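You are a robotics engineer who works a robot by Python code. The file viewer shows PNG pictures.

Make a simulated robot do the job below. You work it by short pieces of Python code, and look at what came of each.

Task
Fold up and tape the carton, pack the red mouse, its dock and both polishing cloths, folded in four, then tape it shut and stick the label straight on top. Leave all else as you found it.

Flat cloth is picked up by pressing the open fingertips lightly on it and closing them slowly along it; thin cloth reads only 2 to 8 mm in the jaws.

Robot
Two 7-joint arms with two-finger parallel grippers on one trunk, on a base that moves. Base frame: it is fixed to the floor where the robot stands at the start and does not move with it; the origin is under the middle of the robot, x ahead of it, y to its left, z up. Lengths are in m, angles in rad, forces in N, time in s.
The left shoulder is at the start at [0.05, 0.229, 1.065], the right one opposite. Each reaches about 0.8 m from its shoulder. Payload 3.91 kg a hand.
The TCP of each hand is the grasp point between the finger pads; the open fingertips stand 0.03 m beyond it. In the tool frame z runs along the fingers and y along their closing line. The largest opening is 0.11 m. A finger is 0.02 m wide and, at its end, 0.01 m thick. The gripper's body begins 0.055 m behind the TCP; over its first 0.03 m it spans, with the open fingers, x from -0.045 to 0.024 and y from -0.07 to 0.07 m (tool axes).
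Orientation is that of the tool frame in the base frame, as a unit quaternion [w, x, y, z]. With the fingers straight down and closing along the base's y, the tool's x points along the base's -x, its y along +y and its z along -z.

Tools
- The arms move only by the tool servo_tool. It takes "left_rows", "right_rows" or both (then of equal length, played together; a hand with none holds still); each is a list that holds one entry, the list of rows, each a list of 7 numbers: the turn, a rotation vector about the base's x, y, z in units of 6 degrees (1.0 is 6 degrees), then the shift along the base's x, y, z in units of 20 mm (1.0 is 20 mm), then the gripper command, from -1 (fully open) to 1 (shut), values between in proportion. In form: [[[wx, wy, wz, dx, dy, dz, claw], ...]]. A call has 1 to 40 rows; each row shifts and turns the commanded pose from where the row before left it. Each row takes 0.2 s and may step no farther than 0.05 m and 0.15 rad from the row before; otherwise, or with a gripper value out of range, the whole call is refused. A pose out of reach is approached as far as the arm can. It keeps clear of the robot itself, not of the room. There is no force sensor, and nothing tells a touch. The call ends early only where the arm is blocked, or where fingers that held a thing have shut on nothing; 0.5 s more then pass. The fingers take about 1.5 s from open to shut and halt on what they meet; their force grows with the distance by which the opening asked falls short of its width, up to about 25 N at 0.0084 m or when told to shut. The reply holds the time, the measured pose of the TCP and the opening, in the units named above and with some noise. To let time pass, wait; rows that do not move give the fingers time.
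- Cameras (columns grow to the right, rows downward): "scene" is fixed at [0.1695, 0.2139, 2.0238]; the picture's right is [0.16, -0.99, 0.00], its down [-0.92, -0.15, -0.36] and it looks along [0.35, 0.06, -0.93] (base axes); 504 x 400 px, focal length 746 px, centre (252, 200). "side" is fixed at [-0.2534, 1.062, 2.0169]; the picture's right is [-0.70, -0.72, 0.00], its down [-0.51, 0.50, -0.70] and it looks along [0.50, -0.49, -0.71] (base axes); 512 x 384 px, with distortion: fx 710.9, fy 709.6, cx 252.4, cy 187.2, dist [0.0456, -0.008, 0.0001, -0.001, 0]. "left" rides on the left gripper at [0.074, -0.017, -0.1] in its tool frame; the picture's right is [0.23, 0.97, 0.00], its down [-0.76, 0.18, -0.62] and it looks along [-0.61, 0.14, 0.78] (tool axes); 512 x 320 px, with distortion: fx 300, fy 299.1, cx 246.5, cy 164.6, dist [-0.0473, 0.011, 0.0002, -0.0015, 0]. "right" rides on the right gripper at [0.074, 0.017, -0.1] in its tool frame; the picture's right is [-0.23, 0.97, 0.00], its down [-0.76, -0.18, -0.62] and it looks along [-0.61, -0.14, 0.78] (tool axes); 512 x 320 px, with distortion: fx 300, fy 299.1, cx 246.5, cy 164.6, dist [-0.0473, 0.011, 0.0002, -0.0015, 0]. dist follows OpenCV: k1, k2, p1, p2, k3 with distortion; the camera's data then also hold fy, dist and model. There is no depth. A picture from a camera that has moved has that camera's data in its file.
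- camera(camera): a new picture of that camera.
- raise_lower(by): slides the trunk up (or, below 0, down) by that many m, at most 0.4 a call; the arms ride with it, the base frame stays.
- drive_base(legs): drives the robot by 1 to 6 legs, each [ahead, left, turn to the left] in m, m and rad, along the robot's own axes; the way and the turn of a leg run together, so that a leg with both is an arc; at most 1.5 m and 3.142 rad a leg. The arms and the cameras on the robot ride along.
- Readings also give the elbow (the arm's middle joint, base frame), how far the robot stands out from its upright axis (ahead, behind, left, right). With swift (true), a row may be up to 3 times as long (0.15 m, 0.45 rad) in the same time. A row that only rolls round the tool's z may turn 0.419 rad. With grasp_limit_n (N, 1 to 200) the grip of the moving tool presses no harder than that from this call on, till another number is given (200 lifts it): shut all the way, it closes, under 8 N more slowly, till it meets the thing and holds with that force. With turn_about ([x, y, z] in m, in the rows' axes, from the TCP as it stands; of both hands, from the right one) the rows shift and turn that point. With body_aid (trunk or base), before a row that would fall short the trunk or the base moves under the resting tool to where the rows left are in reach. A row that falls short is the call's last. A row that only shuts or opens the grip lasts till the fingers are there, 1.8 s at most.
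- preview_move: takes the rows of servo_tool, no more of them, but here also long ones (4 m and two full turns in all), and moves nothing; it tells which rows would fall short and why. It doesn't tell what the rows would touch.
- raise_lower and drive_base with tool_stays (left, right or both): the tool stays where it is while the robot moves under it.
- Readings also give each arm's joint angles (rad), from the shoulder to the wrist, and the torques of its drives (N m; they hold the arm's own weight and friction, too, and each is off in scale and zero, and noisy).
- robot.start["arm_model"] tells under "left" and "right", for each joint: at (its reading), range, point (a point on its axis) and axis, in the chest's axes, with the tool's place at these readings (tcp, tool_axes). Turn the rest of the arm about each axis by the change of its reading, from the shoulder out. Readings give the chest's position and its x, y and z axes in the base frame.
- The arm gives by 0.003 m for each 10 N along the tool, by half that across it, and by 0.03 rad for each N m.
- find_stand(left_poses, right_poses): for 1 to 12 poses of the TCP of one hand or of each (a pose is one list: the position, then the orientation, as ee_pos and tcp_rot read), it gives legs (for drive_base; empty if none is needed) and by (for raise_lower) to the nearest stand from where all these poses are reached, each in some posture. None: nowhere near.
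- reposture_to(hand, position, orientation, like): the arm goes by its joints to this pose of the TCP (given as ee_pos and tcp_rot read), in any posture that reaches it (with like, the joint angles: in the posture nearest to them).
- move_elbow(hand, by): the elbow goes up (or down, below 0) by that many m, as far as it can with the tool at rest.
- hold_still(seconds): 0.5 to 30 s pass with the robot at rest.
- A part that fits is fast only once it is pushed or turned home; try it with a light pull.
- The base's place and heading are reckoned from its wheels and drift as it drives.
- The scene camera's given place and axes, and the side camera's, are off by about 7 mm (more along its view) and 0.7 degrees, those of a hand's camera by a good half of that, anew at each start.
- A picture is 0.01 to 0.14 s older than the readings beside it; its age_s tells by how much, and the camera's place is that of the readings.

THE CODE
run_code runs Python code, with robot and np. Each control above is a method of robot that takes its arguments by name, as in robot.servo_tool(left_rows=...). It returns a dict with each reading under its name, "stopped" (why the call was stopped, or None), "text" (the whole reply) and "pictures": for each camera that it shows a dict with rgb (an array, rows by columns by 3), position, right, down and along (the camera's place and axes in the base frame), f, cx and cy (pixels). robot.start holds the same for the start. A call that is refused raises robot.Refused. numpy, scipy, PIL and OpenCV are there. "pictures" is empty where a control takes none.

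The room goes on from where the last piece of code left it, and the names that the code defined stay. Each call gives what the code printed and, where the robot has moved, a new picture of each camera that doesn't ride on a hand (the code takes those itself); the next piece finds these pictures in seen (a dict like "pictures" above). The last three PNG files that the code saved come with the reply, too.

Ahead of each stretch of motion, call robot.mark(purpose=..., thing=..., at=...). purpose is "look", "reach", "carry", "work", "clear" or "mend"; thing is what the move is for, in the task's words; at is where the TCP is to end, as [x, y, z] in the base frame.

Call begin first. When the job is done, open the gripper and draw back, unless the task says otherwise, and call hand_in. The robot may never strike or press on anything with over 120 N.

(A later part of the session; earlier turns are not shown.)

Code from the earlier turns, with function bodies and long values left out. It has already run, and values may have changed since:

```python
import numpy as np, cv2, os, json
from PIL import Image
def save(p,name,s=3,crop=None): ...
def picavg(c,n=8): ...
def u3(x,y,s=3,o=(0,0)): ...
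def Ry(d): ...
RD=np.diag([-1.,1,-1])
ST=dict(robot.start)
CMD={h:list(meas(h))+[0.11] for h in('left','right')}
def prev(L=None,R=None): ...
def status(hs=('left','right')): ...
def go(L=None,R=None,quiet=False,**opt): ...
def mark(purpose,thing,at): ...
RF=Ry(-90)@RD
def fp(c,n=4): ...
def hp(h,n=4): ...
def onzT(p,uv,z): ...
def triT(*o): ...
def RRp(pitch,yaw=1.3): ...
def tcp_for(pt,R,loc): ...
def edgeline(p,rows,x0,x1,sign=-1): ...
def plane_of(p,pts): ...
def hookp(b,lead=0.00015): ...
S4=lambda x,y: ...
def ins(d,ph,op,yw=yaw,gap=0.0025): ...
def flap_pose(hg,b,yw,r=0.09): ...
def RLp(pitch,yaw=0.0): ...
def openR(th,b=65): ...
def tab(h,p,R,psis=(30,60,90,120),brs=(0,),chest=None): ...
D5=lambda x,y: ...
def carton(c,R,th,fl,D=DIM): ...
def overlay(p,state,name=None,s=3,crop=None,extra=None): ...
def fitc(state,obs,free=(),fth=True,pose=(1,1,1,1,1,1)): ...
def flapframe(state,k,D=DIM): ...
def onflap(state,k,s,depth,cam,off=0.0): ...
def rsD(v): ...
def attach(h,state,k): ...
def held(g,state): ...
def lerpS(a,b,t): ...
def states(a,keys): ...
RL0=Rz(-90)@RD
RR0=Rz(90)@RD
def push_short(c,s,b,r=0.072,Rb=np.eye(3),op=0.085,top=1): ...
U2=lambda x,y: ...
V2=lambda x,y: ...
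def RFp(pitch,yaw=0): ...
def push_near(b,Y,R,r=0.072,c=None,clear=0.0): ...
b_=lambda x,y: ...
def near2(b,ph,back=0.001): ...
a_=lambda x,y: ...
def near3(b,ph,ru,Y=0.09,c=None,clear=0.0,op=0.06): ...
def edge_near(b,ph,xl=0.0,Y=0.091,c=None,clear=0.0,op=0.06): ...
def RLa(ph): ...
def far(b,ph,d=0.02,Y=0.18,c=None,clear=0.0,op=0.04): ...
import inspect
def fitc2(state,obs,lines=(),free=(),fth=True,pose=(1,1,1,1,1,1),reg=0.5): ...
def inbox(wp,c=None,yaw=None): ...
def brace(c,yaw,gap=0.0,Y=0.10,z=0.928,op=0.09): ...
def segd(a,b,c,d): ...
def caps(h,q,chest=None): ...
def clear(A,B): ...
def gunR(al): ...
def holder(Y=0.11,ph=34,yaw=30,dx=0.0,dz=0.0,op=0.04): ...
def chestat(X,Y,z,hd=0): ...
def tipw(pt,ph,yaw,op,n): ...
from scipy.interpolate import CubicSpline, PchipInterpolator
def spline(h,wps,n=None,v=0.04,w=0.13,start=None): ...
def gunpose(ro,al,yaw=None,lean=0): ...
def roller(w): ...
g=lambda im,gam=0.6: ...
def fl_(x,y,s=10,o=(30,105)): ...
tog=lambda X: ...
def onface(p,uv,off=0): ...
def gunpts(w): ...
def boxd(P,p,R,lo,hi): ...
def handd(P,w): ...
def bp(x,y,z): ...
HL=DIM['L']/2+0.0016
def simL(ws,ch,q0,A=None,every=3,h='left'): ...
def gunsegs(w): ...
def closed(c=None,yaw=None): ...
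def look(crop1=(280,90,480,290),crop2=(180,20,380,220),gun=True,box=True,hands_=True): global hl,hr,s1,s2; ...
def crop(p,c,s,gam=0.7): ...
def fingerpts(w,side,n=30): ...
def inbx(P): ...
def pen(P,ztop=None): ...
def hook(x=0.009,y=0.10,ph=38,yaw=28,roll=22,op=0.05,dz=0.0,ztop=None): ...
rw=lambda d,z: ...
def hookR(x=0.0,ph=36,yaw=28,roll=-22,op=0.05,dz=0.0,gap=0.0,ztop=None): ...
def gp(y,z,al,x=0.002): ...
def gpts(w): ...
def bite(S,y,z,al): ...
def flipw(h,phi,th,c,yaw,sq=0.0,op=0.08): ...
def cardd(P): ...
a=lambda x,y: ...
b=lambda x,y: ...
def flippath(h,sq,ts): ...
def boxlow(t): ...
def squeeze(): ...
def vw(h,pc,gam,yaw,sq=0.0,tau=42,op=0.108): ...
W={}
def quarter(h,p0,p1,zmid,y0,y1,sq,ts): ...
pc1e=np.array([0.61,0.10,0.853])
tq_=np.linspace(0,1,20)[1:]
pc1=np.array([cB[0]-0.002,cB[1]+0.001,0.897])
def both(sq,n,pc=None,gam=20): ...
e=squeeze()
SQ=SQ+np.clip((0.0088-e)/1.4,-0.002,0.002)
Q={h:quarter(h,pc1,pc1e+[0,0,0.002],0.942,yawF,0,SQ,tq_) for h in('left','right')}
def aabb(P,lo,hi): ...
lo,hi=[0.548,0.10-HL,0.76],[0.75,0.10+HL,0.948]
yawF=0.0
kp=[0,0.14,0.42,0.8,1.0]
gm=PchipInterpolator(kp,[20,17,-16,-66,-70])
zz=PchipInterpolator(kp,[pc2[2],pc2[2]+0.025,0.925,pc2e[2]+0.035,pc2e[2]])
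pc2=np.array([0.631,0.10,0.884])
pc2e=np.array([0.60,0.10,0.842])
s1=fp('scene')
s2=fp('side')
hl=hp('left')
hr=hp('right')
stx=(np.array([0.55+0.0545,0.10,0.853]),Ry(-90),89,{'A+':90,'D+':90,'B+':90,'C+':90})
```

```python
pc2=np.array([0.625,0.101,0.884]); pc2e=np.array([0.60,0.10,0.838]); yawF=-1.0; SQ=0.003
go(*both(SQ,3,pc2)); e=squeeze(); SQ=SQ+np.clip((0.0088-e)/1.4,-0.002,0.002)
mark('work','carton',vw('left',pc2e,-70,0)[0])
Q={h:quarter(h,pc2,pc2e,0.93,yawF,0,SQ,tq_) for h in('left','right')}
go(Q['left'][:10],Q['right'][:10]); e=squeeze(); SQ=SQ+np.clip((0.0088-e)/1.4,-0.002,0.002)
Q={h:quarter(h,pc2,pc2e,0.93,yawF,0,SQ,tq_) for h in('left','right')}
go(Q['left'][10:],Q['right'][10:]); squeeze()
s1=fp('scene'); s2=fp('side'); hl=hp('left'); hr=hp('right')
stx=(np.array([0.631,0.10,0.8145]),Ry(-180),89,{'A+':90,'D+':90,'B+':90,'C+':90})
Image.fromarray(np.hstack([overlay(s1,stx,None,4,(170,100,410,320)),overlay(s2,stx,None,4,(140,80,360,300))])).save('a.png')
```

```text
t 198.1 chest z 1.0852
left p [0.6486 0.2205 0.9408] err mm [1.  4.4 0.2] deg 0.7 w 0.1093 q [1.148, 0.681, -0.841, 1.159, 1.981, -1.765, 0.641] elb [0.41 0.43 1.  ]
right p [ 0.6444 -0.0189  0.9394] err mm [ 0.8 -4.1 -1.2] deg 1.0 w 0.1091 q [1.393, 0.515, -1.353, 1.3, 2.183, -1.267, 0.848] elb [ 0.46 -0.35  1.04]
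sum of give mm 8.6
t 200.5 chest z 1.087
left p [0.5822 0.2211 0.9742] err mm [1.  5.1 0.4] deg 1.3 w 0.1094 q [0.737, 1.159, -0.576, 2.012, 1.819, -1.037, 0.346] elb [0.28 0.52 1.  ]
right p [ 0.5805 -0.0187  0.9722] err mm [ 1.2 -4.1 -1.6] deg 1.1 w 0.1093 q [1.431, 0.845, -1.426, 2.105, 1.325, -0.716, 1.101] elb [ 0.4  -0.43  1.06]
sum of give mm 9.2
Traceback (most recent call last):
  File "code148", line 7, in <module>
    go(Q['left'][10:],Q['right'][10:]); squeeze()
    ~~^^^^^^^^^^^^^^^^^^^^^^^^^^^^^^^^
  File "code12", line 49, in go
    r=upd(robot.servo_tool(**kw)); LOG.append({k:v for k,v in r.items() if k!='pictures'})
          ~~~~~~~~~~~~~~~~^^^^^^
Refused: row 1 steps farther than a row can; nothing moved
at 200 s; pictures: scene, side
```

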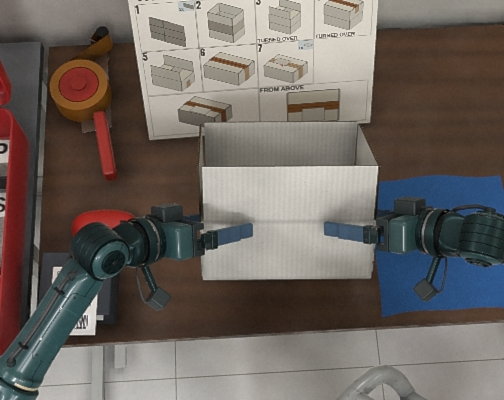

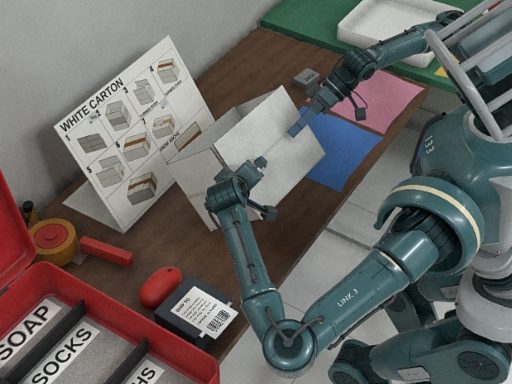

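```python
tt=np.linspace(tq_[9],1,11)[1:]
Q={h:quarter(h,pc2,pc2e,0.93,yawF,0,SQ,tt) for h in('left','right')}
go(Q['left'],Q['right']); squeeze()
s1=fp('scene'); s2=fp('side'); hl=hp('left'); hr=hp('right')
stx=(np.array([0.631,0.10,0.8145]),Ry(-180),89,{'A+':90,'D+':90,'B+':90,'C+':90})
Image.fromarray(np.hstack([overlay(s1,stx,None,4,(170,100,410,320)),overlay(s2,stx,None,4,(140,80,360,300))])).save('a.png')
Image.fromarray(np.vstack([overlay(hl,stx,None,2),overlay(hr,stx,None,2)[::-1,::-1]])).save('b.png')
```

```text
t 203.9 chest z 1.085
left p [0.5446 0.2206 0.8585] err mm [ 1.2  5.  -0.1] deg 0.9 w 0.1094 q [-0.161, 1.143, -0.279, 2.14, 2.023, -0.257, -0.831] elb [0.17 0.52 0.95]
right p [ 0.5438 -0.0192  0.8585] err mm [ 0.4 -3.6 -0.1] deg 1.2 w 0.1089 q [0.656, 0.862, -1.271, 2.215, -0.19, -0.475, 1.367] elb [ 0.32 -0.44  0.92]
sum of give mm 8.6
at 204 s; pictures: scene, side, a.png, b.png
```

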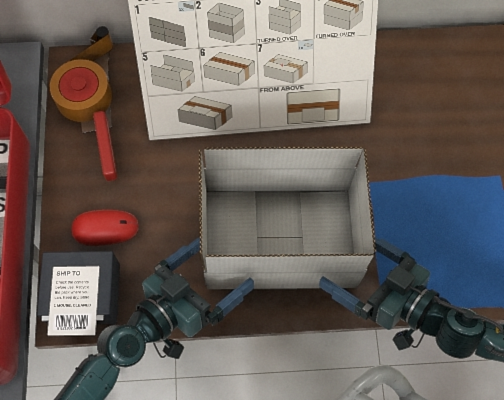

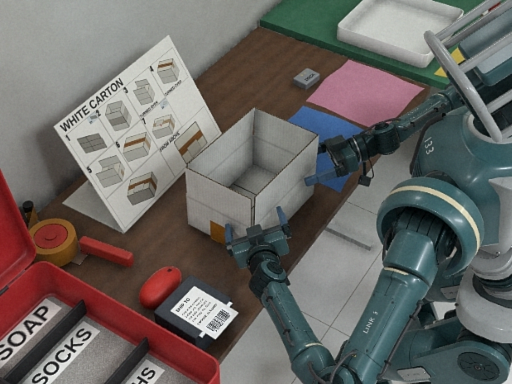

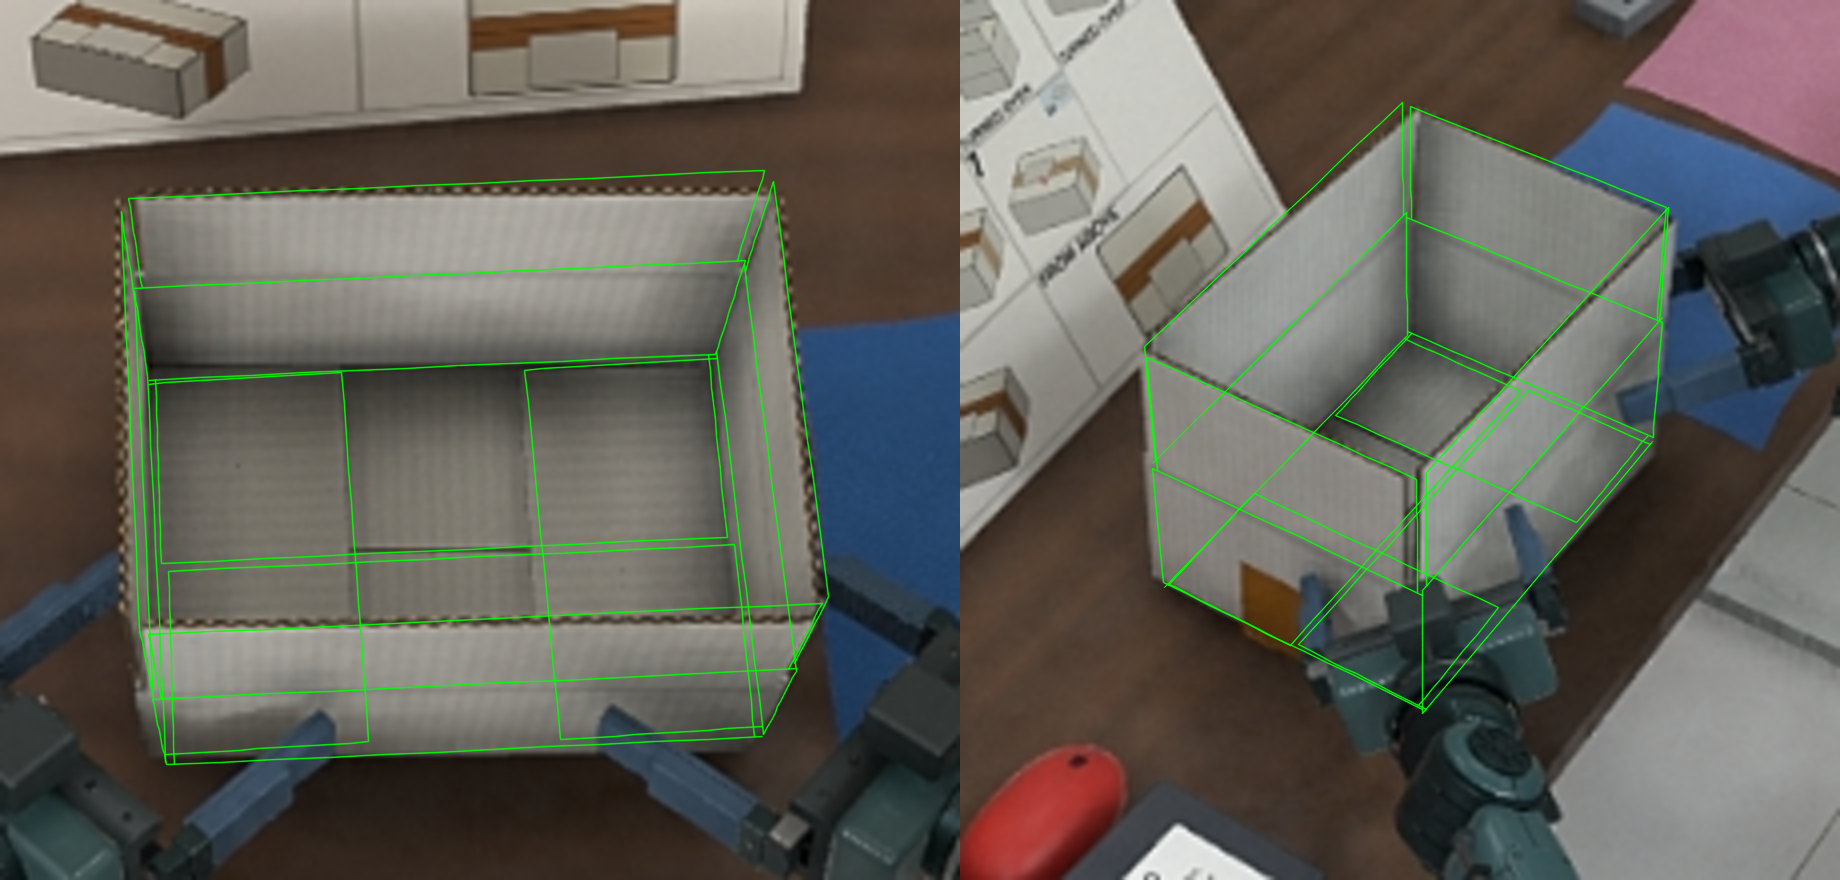

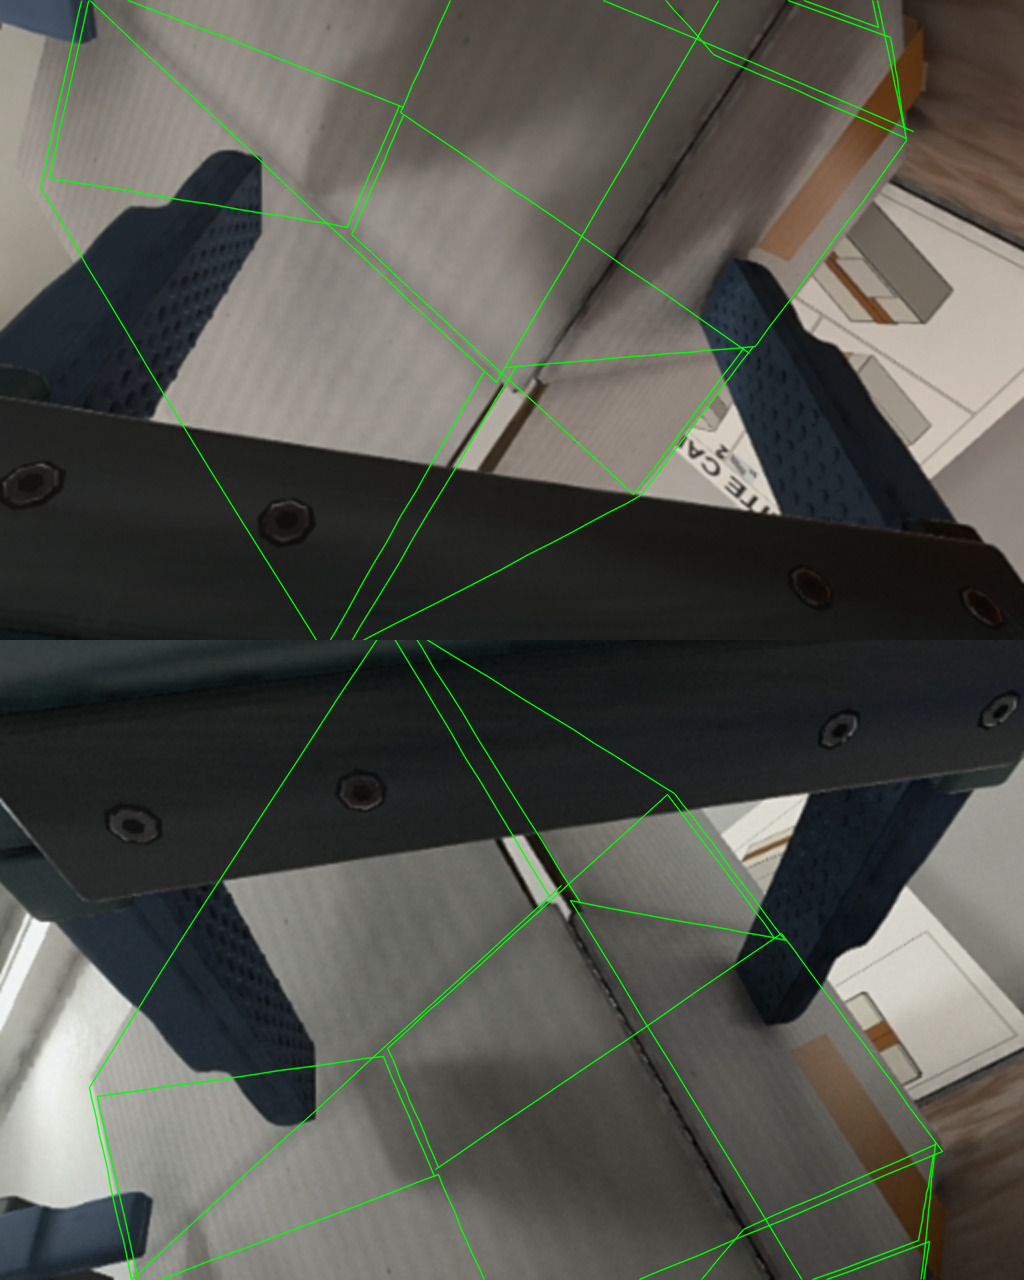

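```python
s1=fp('scene'); s1['rgb']=picavg('scene',8)['rgb']; s2=fp('side'); s2['rgb']=picavg('side',8)['rgb']
Image.fromarray(np.hstack([crop(s1,(30,195,160,345),6,0.8),crop(s2,(125,250,255,380),6,0.8)[:780].repeat(1,0)] if False else [crop(s1,(30,195,160,345),6,0.8),crop(s2,(125,230,255,380),6,0.8)])).save('a.png')
save(g(s2['rgb'],0.8),'b.png',6,(280,45,440,200))
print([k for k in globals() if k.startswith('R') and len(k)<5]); print(np.round(RL0,2),np.round(RR0,2)); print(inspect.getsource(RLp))
```

```text
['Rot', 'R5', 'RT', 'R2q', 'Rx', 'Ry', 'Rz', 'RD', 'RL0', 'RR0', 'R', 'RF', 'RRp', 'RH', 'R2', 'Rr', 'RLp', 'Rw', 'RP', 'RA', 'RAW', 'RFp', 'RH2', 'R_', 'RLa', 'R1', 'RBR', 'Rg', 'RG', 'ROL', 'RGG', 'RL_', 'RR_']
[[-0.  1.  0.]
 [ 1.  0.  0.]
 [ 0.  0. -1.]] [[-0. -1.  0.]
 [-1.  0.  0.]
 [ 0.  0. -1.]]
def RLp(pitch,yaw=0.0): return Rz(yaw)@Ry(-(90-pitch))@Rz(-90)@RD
at 204 s; pictures: a.png, b.png
```

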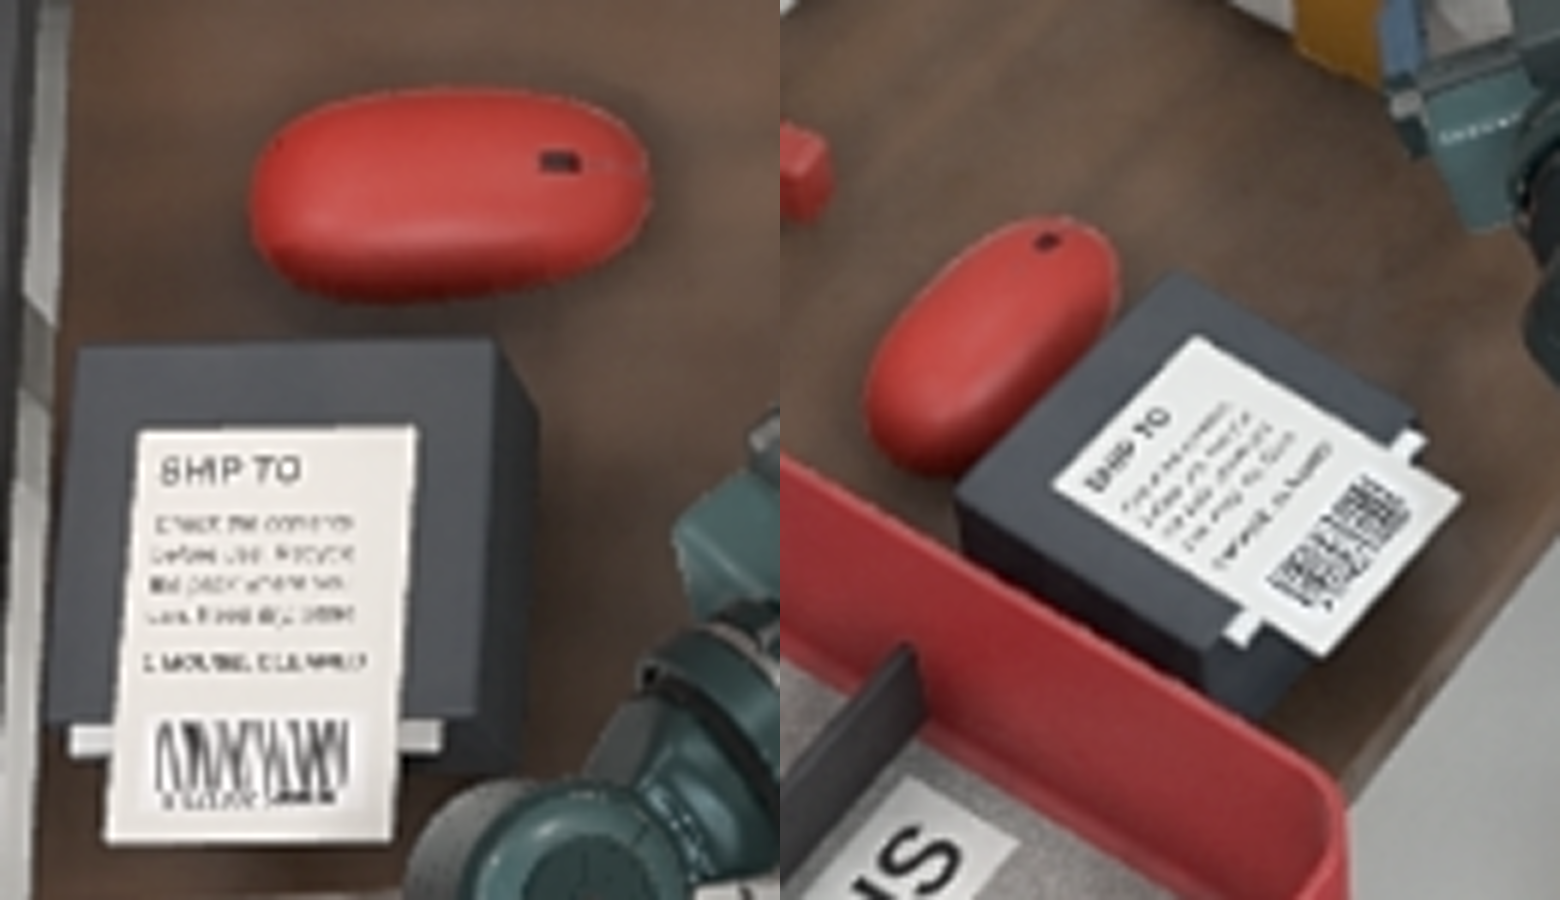

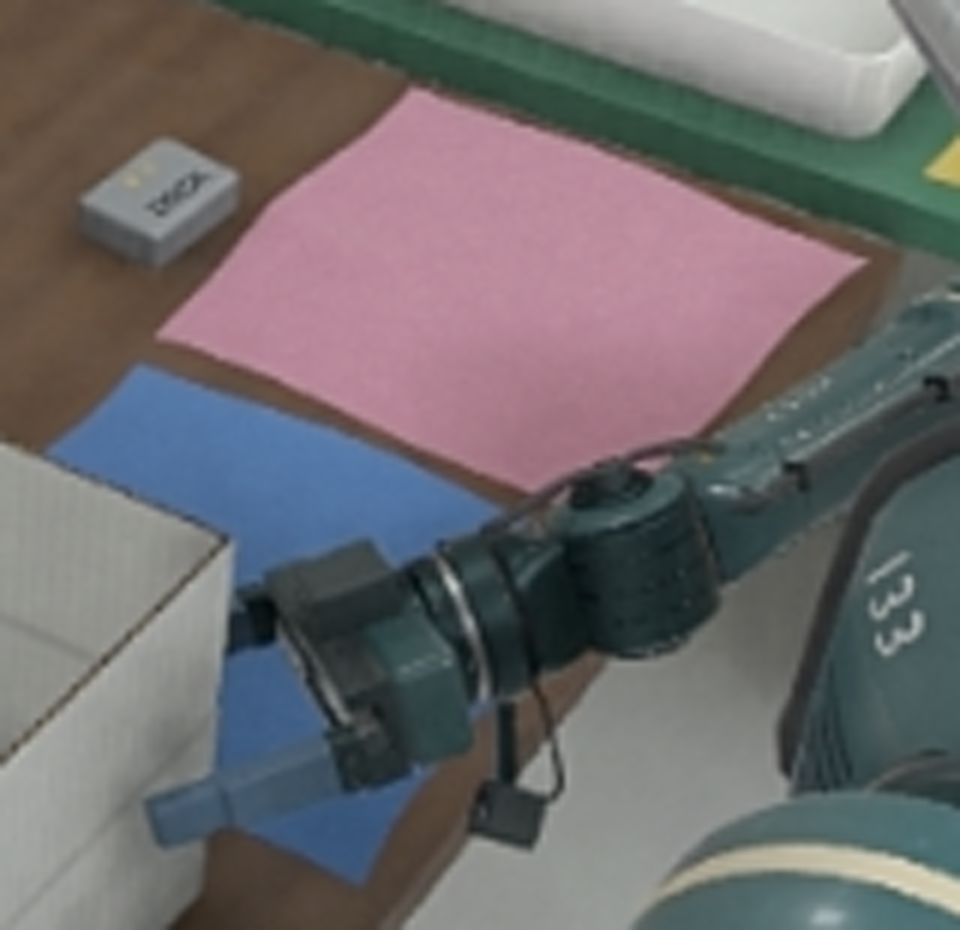

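```python
import inspect
status()
print(CMD)
print(RD,RL0,RR0,RF)
s1=fp('scene'); s2=fp('side')
save(s1,'a.png',2); save(s2,'b.png',2)
```

```text
left p [0.5446 0.2206 0.8585] err mm [ 1.2  5.  -0.1] deg 0.9 w 0.1094 q [-0.161, 1.143, -0.279, 2.14, 2.023, -0.257, -0.831] elb [0.17 0.52 0.95]
right p [ 0.5438 -0.0192  0.8585] err mm [ 0.4 -3.6 -0.1] deg 1.2 w 0.1089 q [0.656, 0.862, -1.271, 2.215, -0.19, -0.475, 1.367] elb [ 0.32 -0.44  0.92]
{'left': [array([0.5434, 0.2156, 0.8586]), array([[-0.342 ,  0.6983,  0.6288],
       [ 0.    ,  0.6691, -0.7431],
       [-0.9397, -0.2542, -0.2289]]), 0.108], 'right': [array([ 0.5434, -0.0156,  0.8586]), array([[-0.342 , -0.6983,  0.6288],
       [ 0.    ,  0.6691,  0.7431],
       [-0.9397,  0.2542, -0.2289]]), 0.108]}
[[-1.  0.  0.]
 [ 0.  1.  0.]
 [ 0.  0. -1.]] [[-0.  1.  0.]
 [ 1.  0.  0.]
 [ 0.  0. -1.]] [[-0. -1.  0.]
 [-1.  0.  0.]
 [ 0.  0. -1.]] [[-0.  0.  1.]
 [ 0.  1.  0.]
 [-1.  0. -0.]]
at 204 s; pictures: a.png, b.png
```

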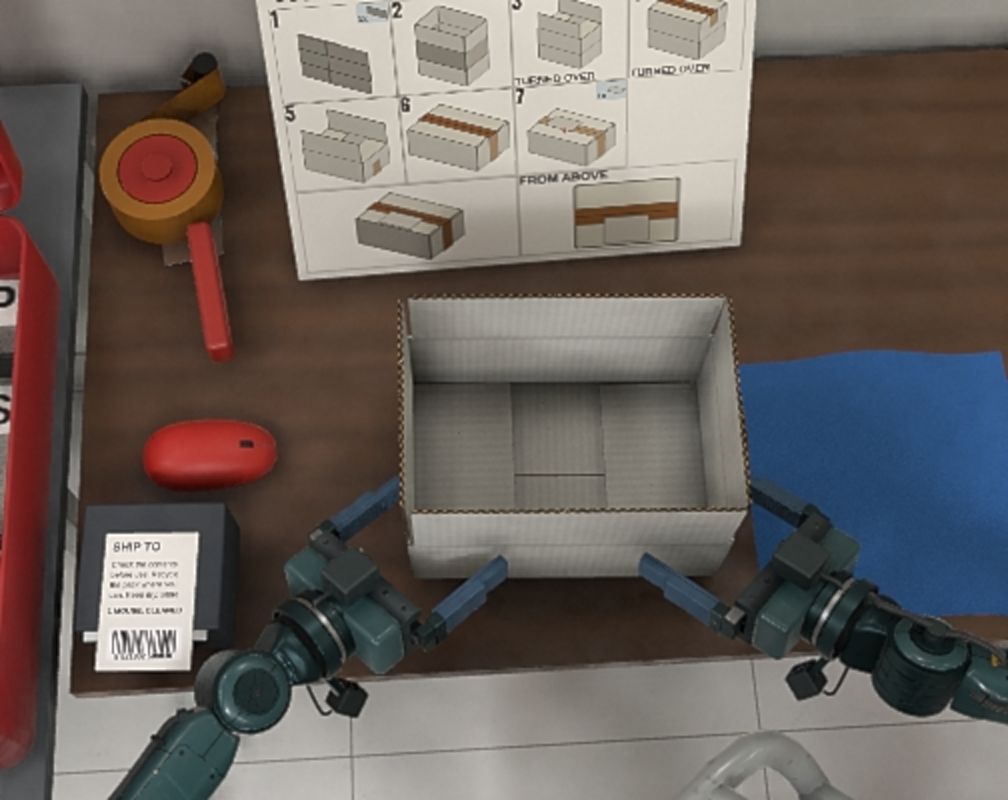

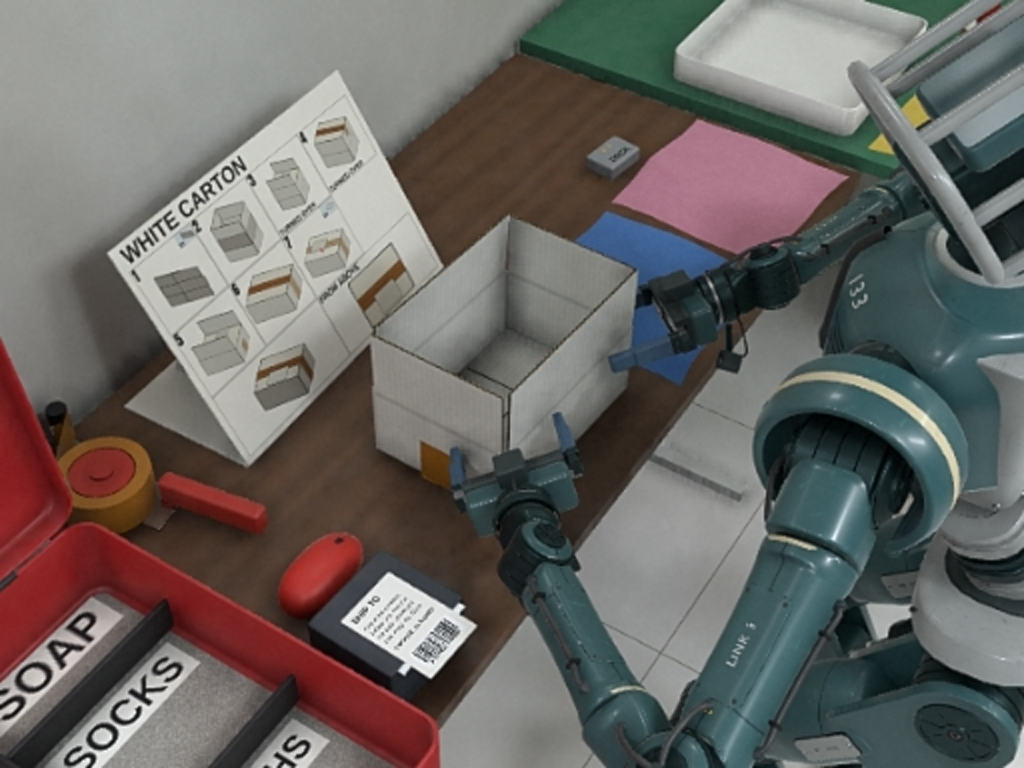

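```python
from PIL import Image
# mouse
def sv(ims,name):
    H=max(i.shape[0] for i in ims); W=sum(i.shape[1] for i in ims)
    o=np.zeros((H,W,3),np.uint8); x=0
    for i in ims:
        o[:i.shape[0],x:x+i.shape[1]]=i; x+=i.shape[1]
    Image.fromarray(o).save(name)
a=crop(s1,(30,195,160,345),6); b=crop(s2,(125,230,255,360),6)
print(type(a),getattr(a,'shape',None))
sv([np.asarray(a),np.asarray(b)],'a.png')
# mouse silhouettes
import cv2
def redmask(p,box):
    im=p['rgb'].astype(float); x0,y0,x1,y1=box
    m=(im[...,0]>1.9*im[...,1])&(im[...,0]>70)
    mm=np.zeros(m.shape,np.uint8); mm[y0:y1,x0:x1]=m[y0:y1,x0:x1]
    n,lab,st,ce=cv2.connectedComponentsWithStats(mm)
    k=1+np.argmax(st[1:,4]); return (lab==k).astype(np.uint8)
m1=redmask(s1,(65,200,145,250)); m2=redmask(s2,(135,260,190,315))
c1=cv2.findContours(m1,cv2.RETR_EXTERNAL,cv2.CHAIN_APPROX_NONE)[0][0][:,0]; c2=cv2.findContours(m2,cv2.RETR_EXTERNAL,cv2.CHAIN_APPROX_NONE)[0][0][:,0]
print(c1.min(0),c1.max(0),c2.min(0),c2.max(0))
for z in (0.765,0.775,0.785):
    P=np.array([onzT(s1,u,z) for u in c1]); Q=np.array([onzT(s2,u,z) for u in c2])
    print(z,P.min(0),P.max(0),Q.min(0),Q.max(0))
print('wheel',triT((s1,u3(560,162,6,(30,195))),(s2,u3(1047-780,241,6,(125,230)))))
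print('disp',triT((s1,u3(80,348,6,(30,195))),(s2,u3(955-780,492,6,(125,230)))),triT((s1,u3(492,340,6,(30,195))),(s2,u3(1175-780,272,6,(125,230)))))
for u in [(80,200),(167,138),(238,180),(155,242)]:
    print('dock',onzT(s2,u3(*u,6,(280,45)),0.783))
save(s2,'b.png',10,(280,55,335,100))
```

```text
<class 'numpy.ndarray'> (900, 780, 3)
[ 71 209] [138 241] [139 267] [180 305]
0.765 [0.6381 0.3569 0.765 ] [0.7013 0.4775 0.765 ] [0.6397 0.3537 0.765 ] [0.7043 0.4682 0.765 ]
0.775 [0.6347 0.3554 0.775 ] [0.6974 0.4751 0.775 ] [0.6344 0.3595 0.775 ] [0.6984 0.4732 0.775 ]
0.785 [0.6313 0.354  0.785 ] [0.6935 0.4727 0.785 ] [0.6291 0.3654 0.785 ] [0.6926 0.4781 0.785 ]
wheel (array([0.666 , 0.38  , 0.7906]), array([0.0005, 0.0005]))
disp (array([0.6009, 0.5061, 0.8346]), array([0.0004, 0.0004])) (array([0.5972, 0.3909, 0.8329]), array([0.0006, 0.0006]))
dock [ 0.8084 -0.3806  0.783 ]
dock [ 0.7989 -0.4477  0.783 ]
dock [ 0.7524 -0.4365  0.783 ]
dock [ 0.7609 -0.3713  0.783 ]
at 204 s; pictures: a.png, b.png
```

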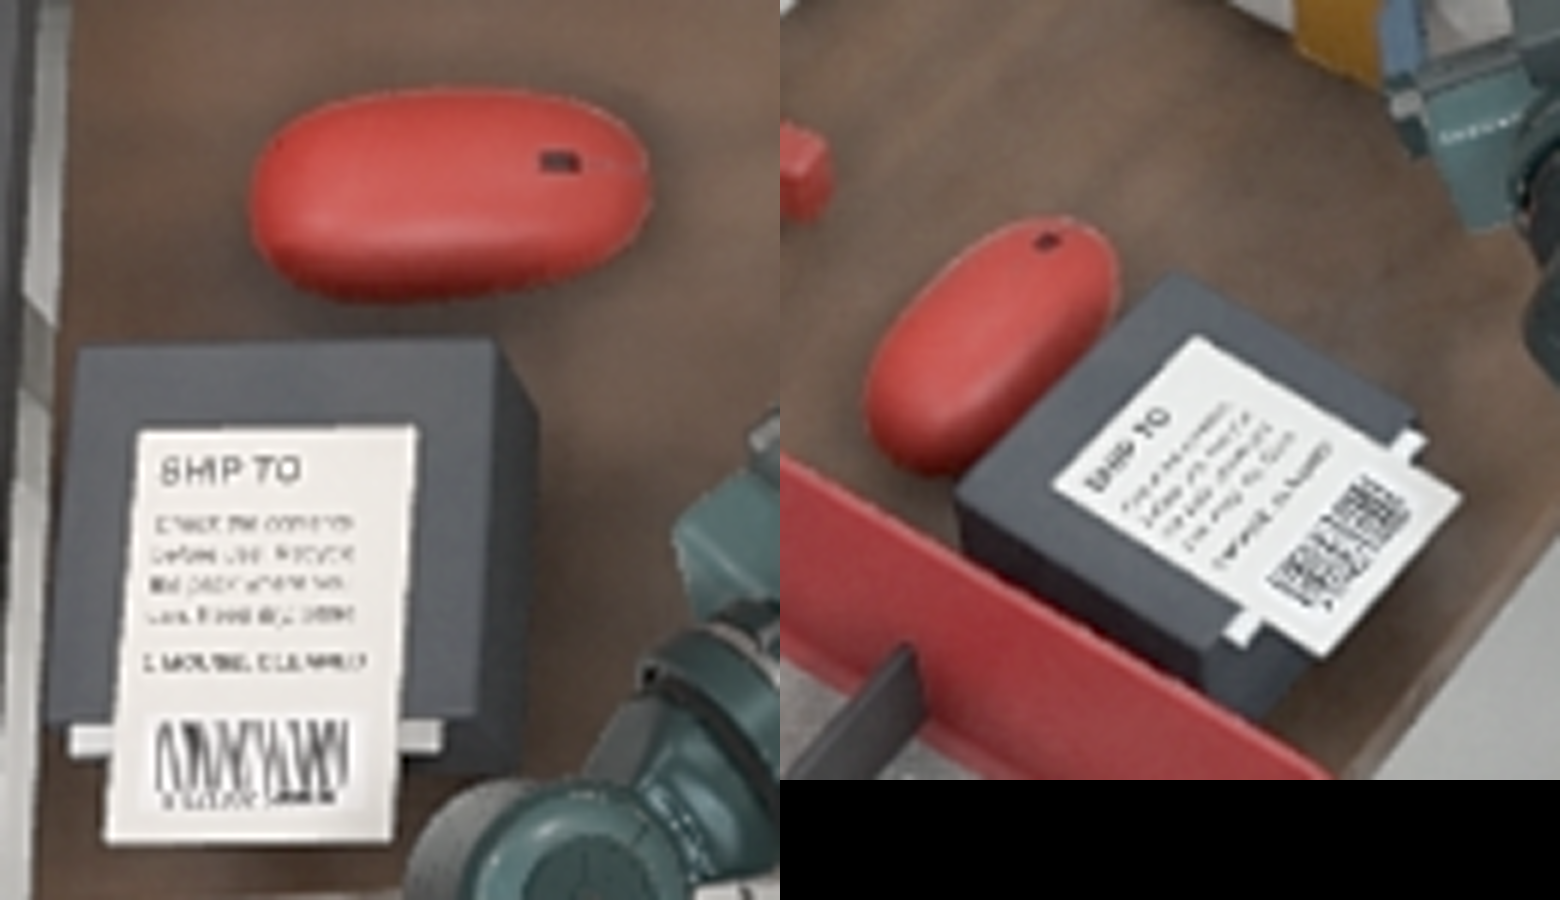

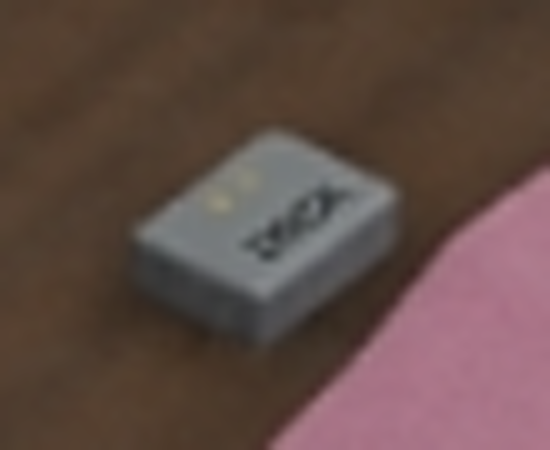

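```python
print(ST.keys() if hasattr(ST,'keys') else ST)
for k,v in ST.items():
    if k not in('pictures','text'): print(k,v)
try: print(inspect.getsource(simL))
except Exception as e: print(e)
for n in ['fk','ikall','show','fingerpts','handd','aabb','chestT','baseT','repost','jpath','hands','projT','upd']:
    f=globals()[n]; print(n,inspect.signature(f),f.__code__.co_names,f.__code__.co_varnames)
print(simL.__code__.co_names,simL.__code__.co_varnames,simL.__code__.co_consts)
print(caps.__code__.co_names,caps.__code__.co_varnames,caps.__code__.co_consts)
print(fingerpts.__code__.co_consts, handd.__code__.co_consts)
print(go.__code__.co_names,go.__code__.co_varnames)
print(np.round(fingerpts(0.08,1),4)[:40] )
```

```text
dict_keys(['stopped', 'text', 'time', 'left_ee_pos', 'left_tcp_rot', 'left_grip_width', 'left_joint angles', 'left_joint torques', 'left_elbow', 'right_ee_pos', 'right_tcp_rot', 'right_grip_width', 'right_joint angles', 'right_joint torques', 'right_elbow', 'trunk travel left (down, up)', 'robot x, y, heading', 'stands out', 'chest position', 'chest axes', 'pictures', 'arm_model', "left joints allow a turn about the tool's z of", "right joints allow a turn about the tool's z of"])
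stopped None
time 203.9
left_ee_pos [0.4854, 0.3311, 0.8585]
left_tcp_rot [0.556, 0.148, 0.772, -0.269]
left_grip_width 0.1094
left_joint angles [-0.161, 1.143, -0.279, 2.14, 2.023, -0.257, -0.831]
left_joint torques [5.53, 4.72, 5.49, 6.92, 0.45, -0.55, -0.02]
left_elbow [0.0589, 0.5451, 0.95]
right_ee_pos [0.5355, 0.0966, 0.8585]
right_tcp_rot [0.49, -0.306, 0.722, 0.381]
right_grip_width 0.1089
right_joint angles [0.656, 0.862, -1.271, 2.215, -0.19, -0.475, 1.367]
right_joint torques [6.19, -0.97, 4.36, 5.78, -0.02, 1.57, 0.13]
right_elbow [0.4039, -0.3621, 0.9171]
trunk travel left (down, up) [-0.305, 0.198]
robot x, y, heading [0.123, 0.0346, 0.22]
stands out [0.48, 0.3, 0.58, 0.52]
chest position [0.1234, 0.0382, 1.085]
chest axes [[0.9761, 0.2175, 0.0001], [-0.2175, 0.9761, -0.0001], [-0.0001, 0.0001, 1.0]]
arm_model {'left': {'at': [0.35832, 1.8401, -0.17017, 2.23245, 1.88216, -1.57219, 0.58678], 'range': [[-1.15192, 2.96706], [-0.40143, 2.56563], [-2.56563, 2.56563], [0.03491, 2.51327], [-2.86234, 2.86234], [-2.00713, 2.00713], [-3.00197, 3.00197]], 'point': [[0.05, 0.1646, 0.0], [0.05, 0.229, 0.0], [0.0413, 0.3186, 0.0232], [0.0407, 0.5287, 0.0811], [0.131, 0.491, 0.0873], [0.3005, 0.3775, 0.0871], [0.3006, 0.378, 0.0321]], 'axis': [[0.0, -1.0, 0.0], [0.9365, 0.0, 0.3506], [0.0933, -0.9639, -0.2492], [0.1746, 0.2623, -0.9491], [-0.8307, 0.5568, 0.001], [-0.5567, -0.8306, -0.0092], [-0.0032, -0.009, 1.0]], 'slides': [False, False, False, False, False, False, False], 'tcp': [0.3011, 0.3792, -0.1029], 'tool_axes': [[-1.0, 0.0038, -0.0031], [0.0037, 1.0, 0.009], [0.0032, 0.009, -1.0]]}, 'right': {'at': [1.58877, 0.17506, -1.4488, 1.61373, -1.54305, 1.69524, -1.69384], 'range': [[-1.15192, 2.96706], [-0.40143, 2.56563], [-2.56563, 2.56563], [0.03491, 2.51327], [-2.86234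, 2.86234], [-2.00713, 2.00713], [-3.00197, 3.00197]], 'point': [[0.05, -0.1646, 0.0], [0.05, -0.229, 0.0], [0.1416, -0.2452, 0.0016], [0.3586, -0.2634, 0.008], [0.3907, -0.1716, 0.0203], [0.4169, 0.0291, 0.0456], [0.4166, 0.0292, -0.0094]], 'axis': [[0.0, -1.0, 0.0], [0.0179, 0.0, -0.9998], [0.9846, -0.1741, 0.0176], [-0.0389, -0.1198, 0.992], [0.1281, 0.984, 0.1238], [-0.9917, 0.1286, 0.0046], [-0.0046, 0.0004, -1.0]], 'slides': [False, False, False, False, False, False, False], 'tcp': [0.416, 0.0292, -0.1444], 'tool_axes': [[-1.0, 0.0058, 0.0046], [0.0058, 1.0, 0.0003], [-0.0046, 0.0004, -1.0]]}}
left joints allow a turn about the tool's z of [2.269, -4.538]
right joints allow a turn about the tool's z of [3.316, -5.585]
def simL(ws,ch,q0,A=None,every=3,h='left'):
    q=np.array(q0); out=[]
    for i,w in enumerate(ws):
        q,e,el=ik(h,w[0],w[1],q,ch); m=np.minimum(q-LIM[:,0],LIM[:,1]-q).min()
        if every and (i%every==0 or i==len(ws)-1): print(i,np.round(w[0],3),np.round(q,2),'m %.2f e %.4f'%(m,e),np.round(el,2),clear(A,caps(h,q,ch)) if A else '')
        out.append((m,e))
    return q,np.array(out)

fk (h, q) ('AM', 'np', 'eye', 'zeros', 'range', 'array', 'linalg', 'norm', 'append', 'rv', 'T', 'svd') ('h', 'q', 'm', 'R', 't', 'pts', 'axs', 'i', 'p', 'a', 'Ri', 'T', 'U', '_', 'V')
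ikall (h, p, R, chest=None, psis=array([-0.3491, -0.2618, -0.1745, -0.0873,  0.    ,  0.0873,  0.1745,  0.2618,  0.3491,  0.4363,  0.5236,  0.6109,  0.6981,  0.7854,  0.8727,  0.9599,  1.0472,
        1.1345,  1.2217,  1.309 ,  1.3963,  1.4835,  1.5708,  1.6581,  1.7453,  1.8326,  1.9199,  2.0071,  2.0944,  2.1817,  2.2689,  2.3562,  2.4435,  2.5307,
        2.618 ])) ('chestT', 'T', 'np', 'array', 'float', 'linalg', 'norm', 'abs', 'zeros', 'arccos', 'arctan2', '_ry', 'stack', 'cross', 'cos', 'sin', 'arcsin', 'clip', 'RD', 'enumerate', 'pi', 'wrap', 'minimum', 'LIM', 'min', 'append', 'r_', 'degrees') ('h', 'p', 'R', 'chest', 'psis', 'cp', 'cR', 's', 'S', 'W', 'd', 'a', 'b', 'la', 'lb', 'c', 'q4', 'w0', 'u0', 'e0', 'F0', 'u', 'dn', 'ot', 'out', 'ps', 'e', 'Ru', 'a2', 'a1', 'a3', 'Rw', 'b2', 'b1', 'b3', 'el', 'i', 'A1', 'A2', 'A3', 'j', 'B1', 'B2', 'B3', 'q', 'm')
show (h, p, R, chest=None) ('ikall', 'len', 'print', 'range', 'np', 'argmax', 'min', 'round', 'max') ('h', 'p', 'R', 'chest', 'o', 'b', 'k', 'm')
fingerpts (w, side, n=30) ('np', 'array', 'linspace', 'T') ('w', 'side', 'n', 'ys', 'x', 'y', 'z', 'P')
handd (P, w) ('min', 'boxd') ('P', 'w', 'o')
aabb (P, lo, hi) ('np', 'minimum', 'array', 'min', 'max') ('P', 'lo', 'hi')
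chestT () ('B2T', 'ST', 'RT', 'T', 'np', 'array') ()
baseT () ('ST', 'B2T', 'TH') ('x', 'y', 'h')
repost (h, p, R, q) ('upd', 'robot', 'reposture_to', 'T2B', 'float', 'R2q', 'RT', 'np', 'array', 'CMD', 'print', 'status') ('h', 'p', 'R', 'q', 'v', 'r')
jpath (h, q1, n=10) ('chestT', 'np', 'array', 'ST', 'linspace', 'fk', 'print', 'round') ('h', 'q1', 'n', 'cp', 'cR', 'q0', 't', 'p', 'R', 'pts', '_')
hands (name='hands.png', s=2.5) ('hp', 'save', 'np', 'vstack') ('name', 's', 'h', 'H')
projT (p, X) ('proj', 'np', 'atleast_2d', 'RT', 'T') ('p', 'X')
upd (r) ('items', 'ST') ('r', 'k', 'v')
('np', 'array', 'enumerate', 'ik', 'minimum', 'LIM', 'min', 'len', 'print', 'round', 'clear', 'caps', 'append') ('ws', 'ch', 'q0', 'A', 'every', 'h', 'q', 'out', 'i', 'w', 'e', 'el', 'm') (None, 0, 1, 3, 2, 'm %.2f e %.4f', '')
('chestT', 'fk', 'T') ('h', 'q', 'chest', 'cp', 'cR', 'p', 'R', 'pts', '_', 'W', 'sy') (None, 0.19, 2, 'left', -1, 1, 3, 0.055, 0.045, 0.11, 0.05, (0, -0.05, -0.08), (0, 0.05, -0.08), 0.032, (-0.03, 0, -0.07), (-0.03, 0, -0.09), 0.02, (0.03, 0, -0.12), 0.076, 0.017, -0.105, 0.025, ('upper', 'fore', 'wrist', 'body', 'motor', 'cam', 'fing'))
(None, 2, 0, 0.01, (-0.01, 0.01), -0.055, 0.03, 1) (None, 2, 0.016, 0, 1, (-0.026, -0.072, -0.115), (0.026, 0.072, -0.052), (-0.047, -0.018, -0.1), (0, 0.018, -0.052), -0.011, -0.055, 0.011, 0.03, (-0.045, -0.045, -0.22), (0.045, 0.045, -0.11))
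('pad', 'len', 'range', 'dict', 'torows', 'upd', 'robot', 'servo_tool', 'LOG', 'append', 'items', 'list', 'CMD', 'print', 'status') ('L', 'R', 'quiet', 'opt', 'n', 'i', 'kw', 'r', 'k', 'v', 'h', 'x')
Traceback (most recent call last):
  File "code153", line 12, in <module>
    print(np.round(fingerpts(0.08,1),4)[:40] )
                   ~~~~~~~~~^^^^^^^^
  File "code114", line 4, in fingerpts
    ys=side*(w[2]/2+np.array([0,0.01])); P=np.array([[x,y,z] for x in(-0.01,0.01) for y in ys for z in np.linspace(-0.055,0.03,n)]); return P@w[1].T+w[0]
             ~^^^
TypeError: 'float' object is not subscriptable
at 204 s; pictures: none, as the robot has not moved
```

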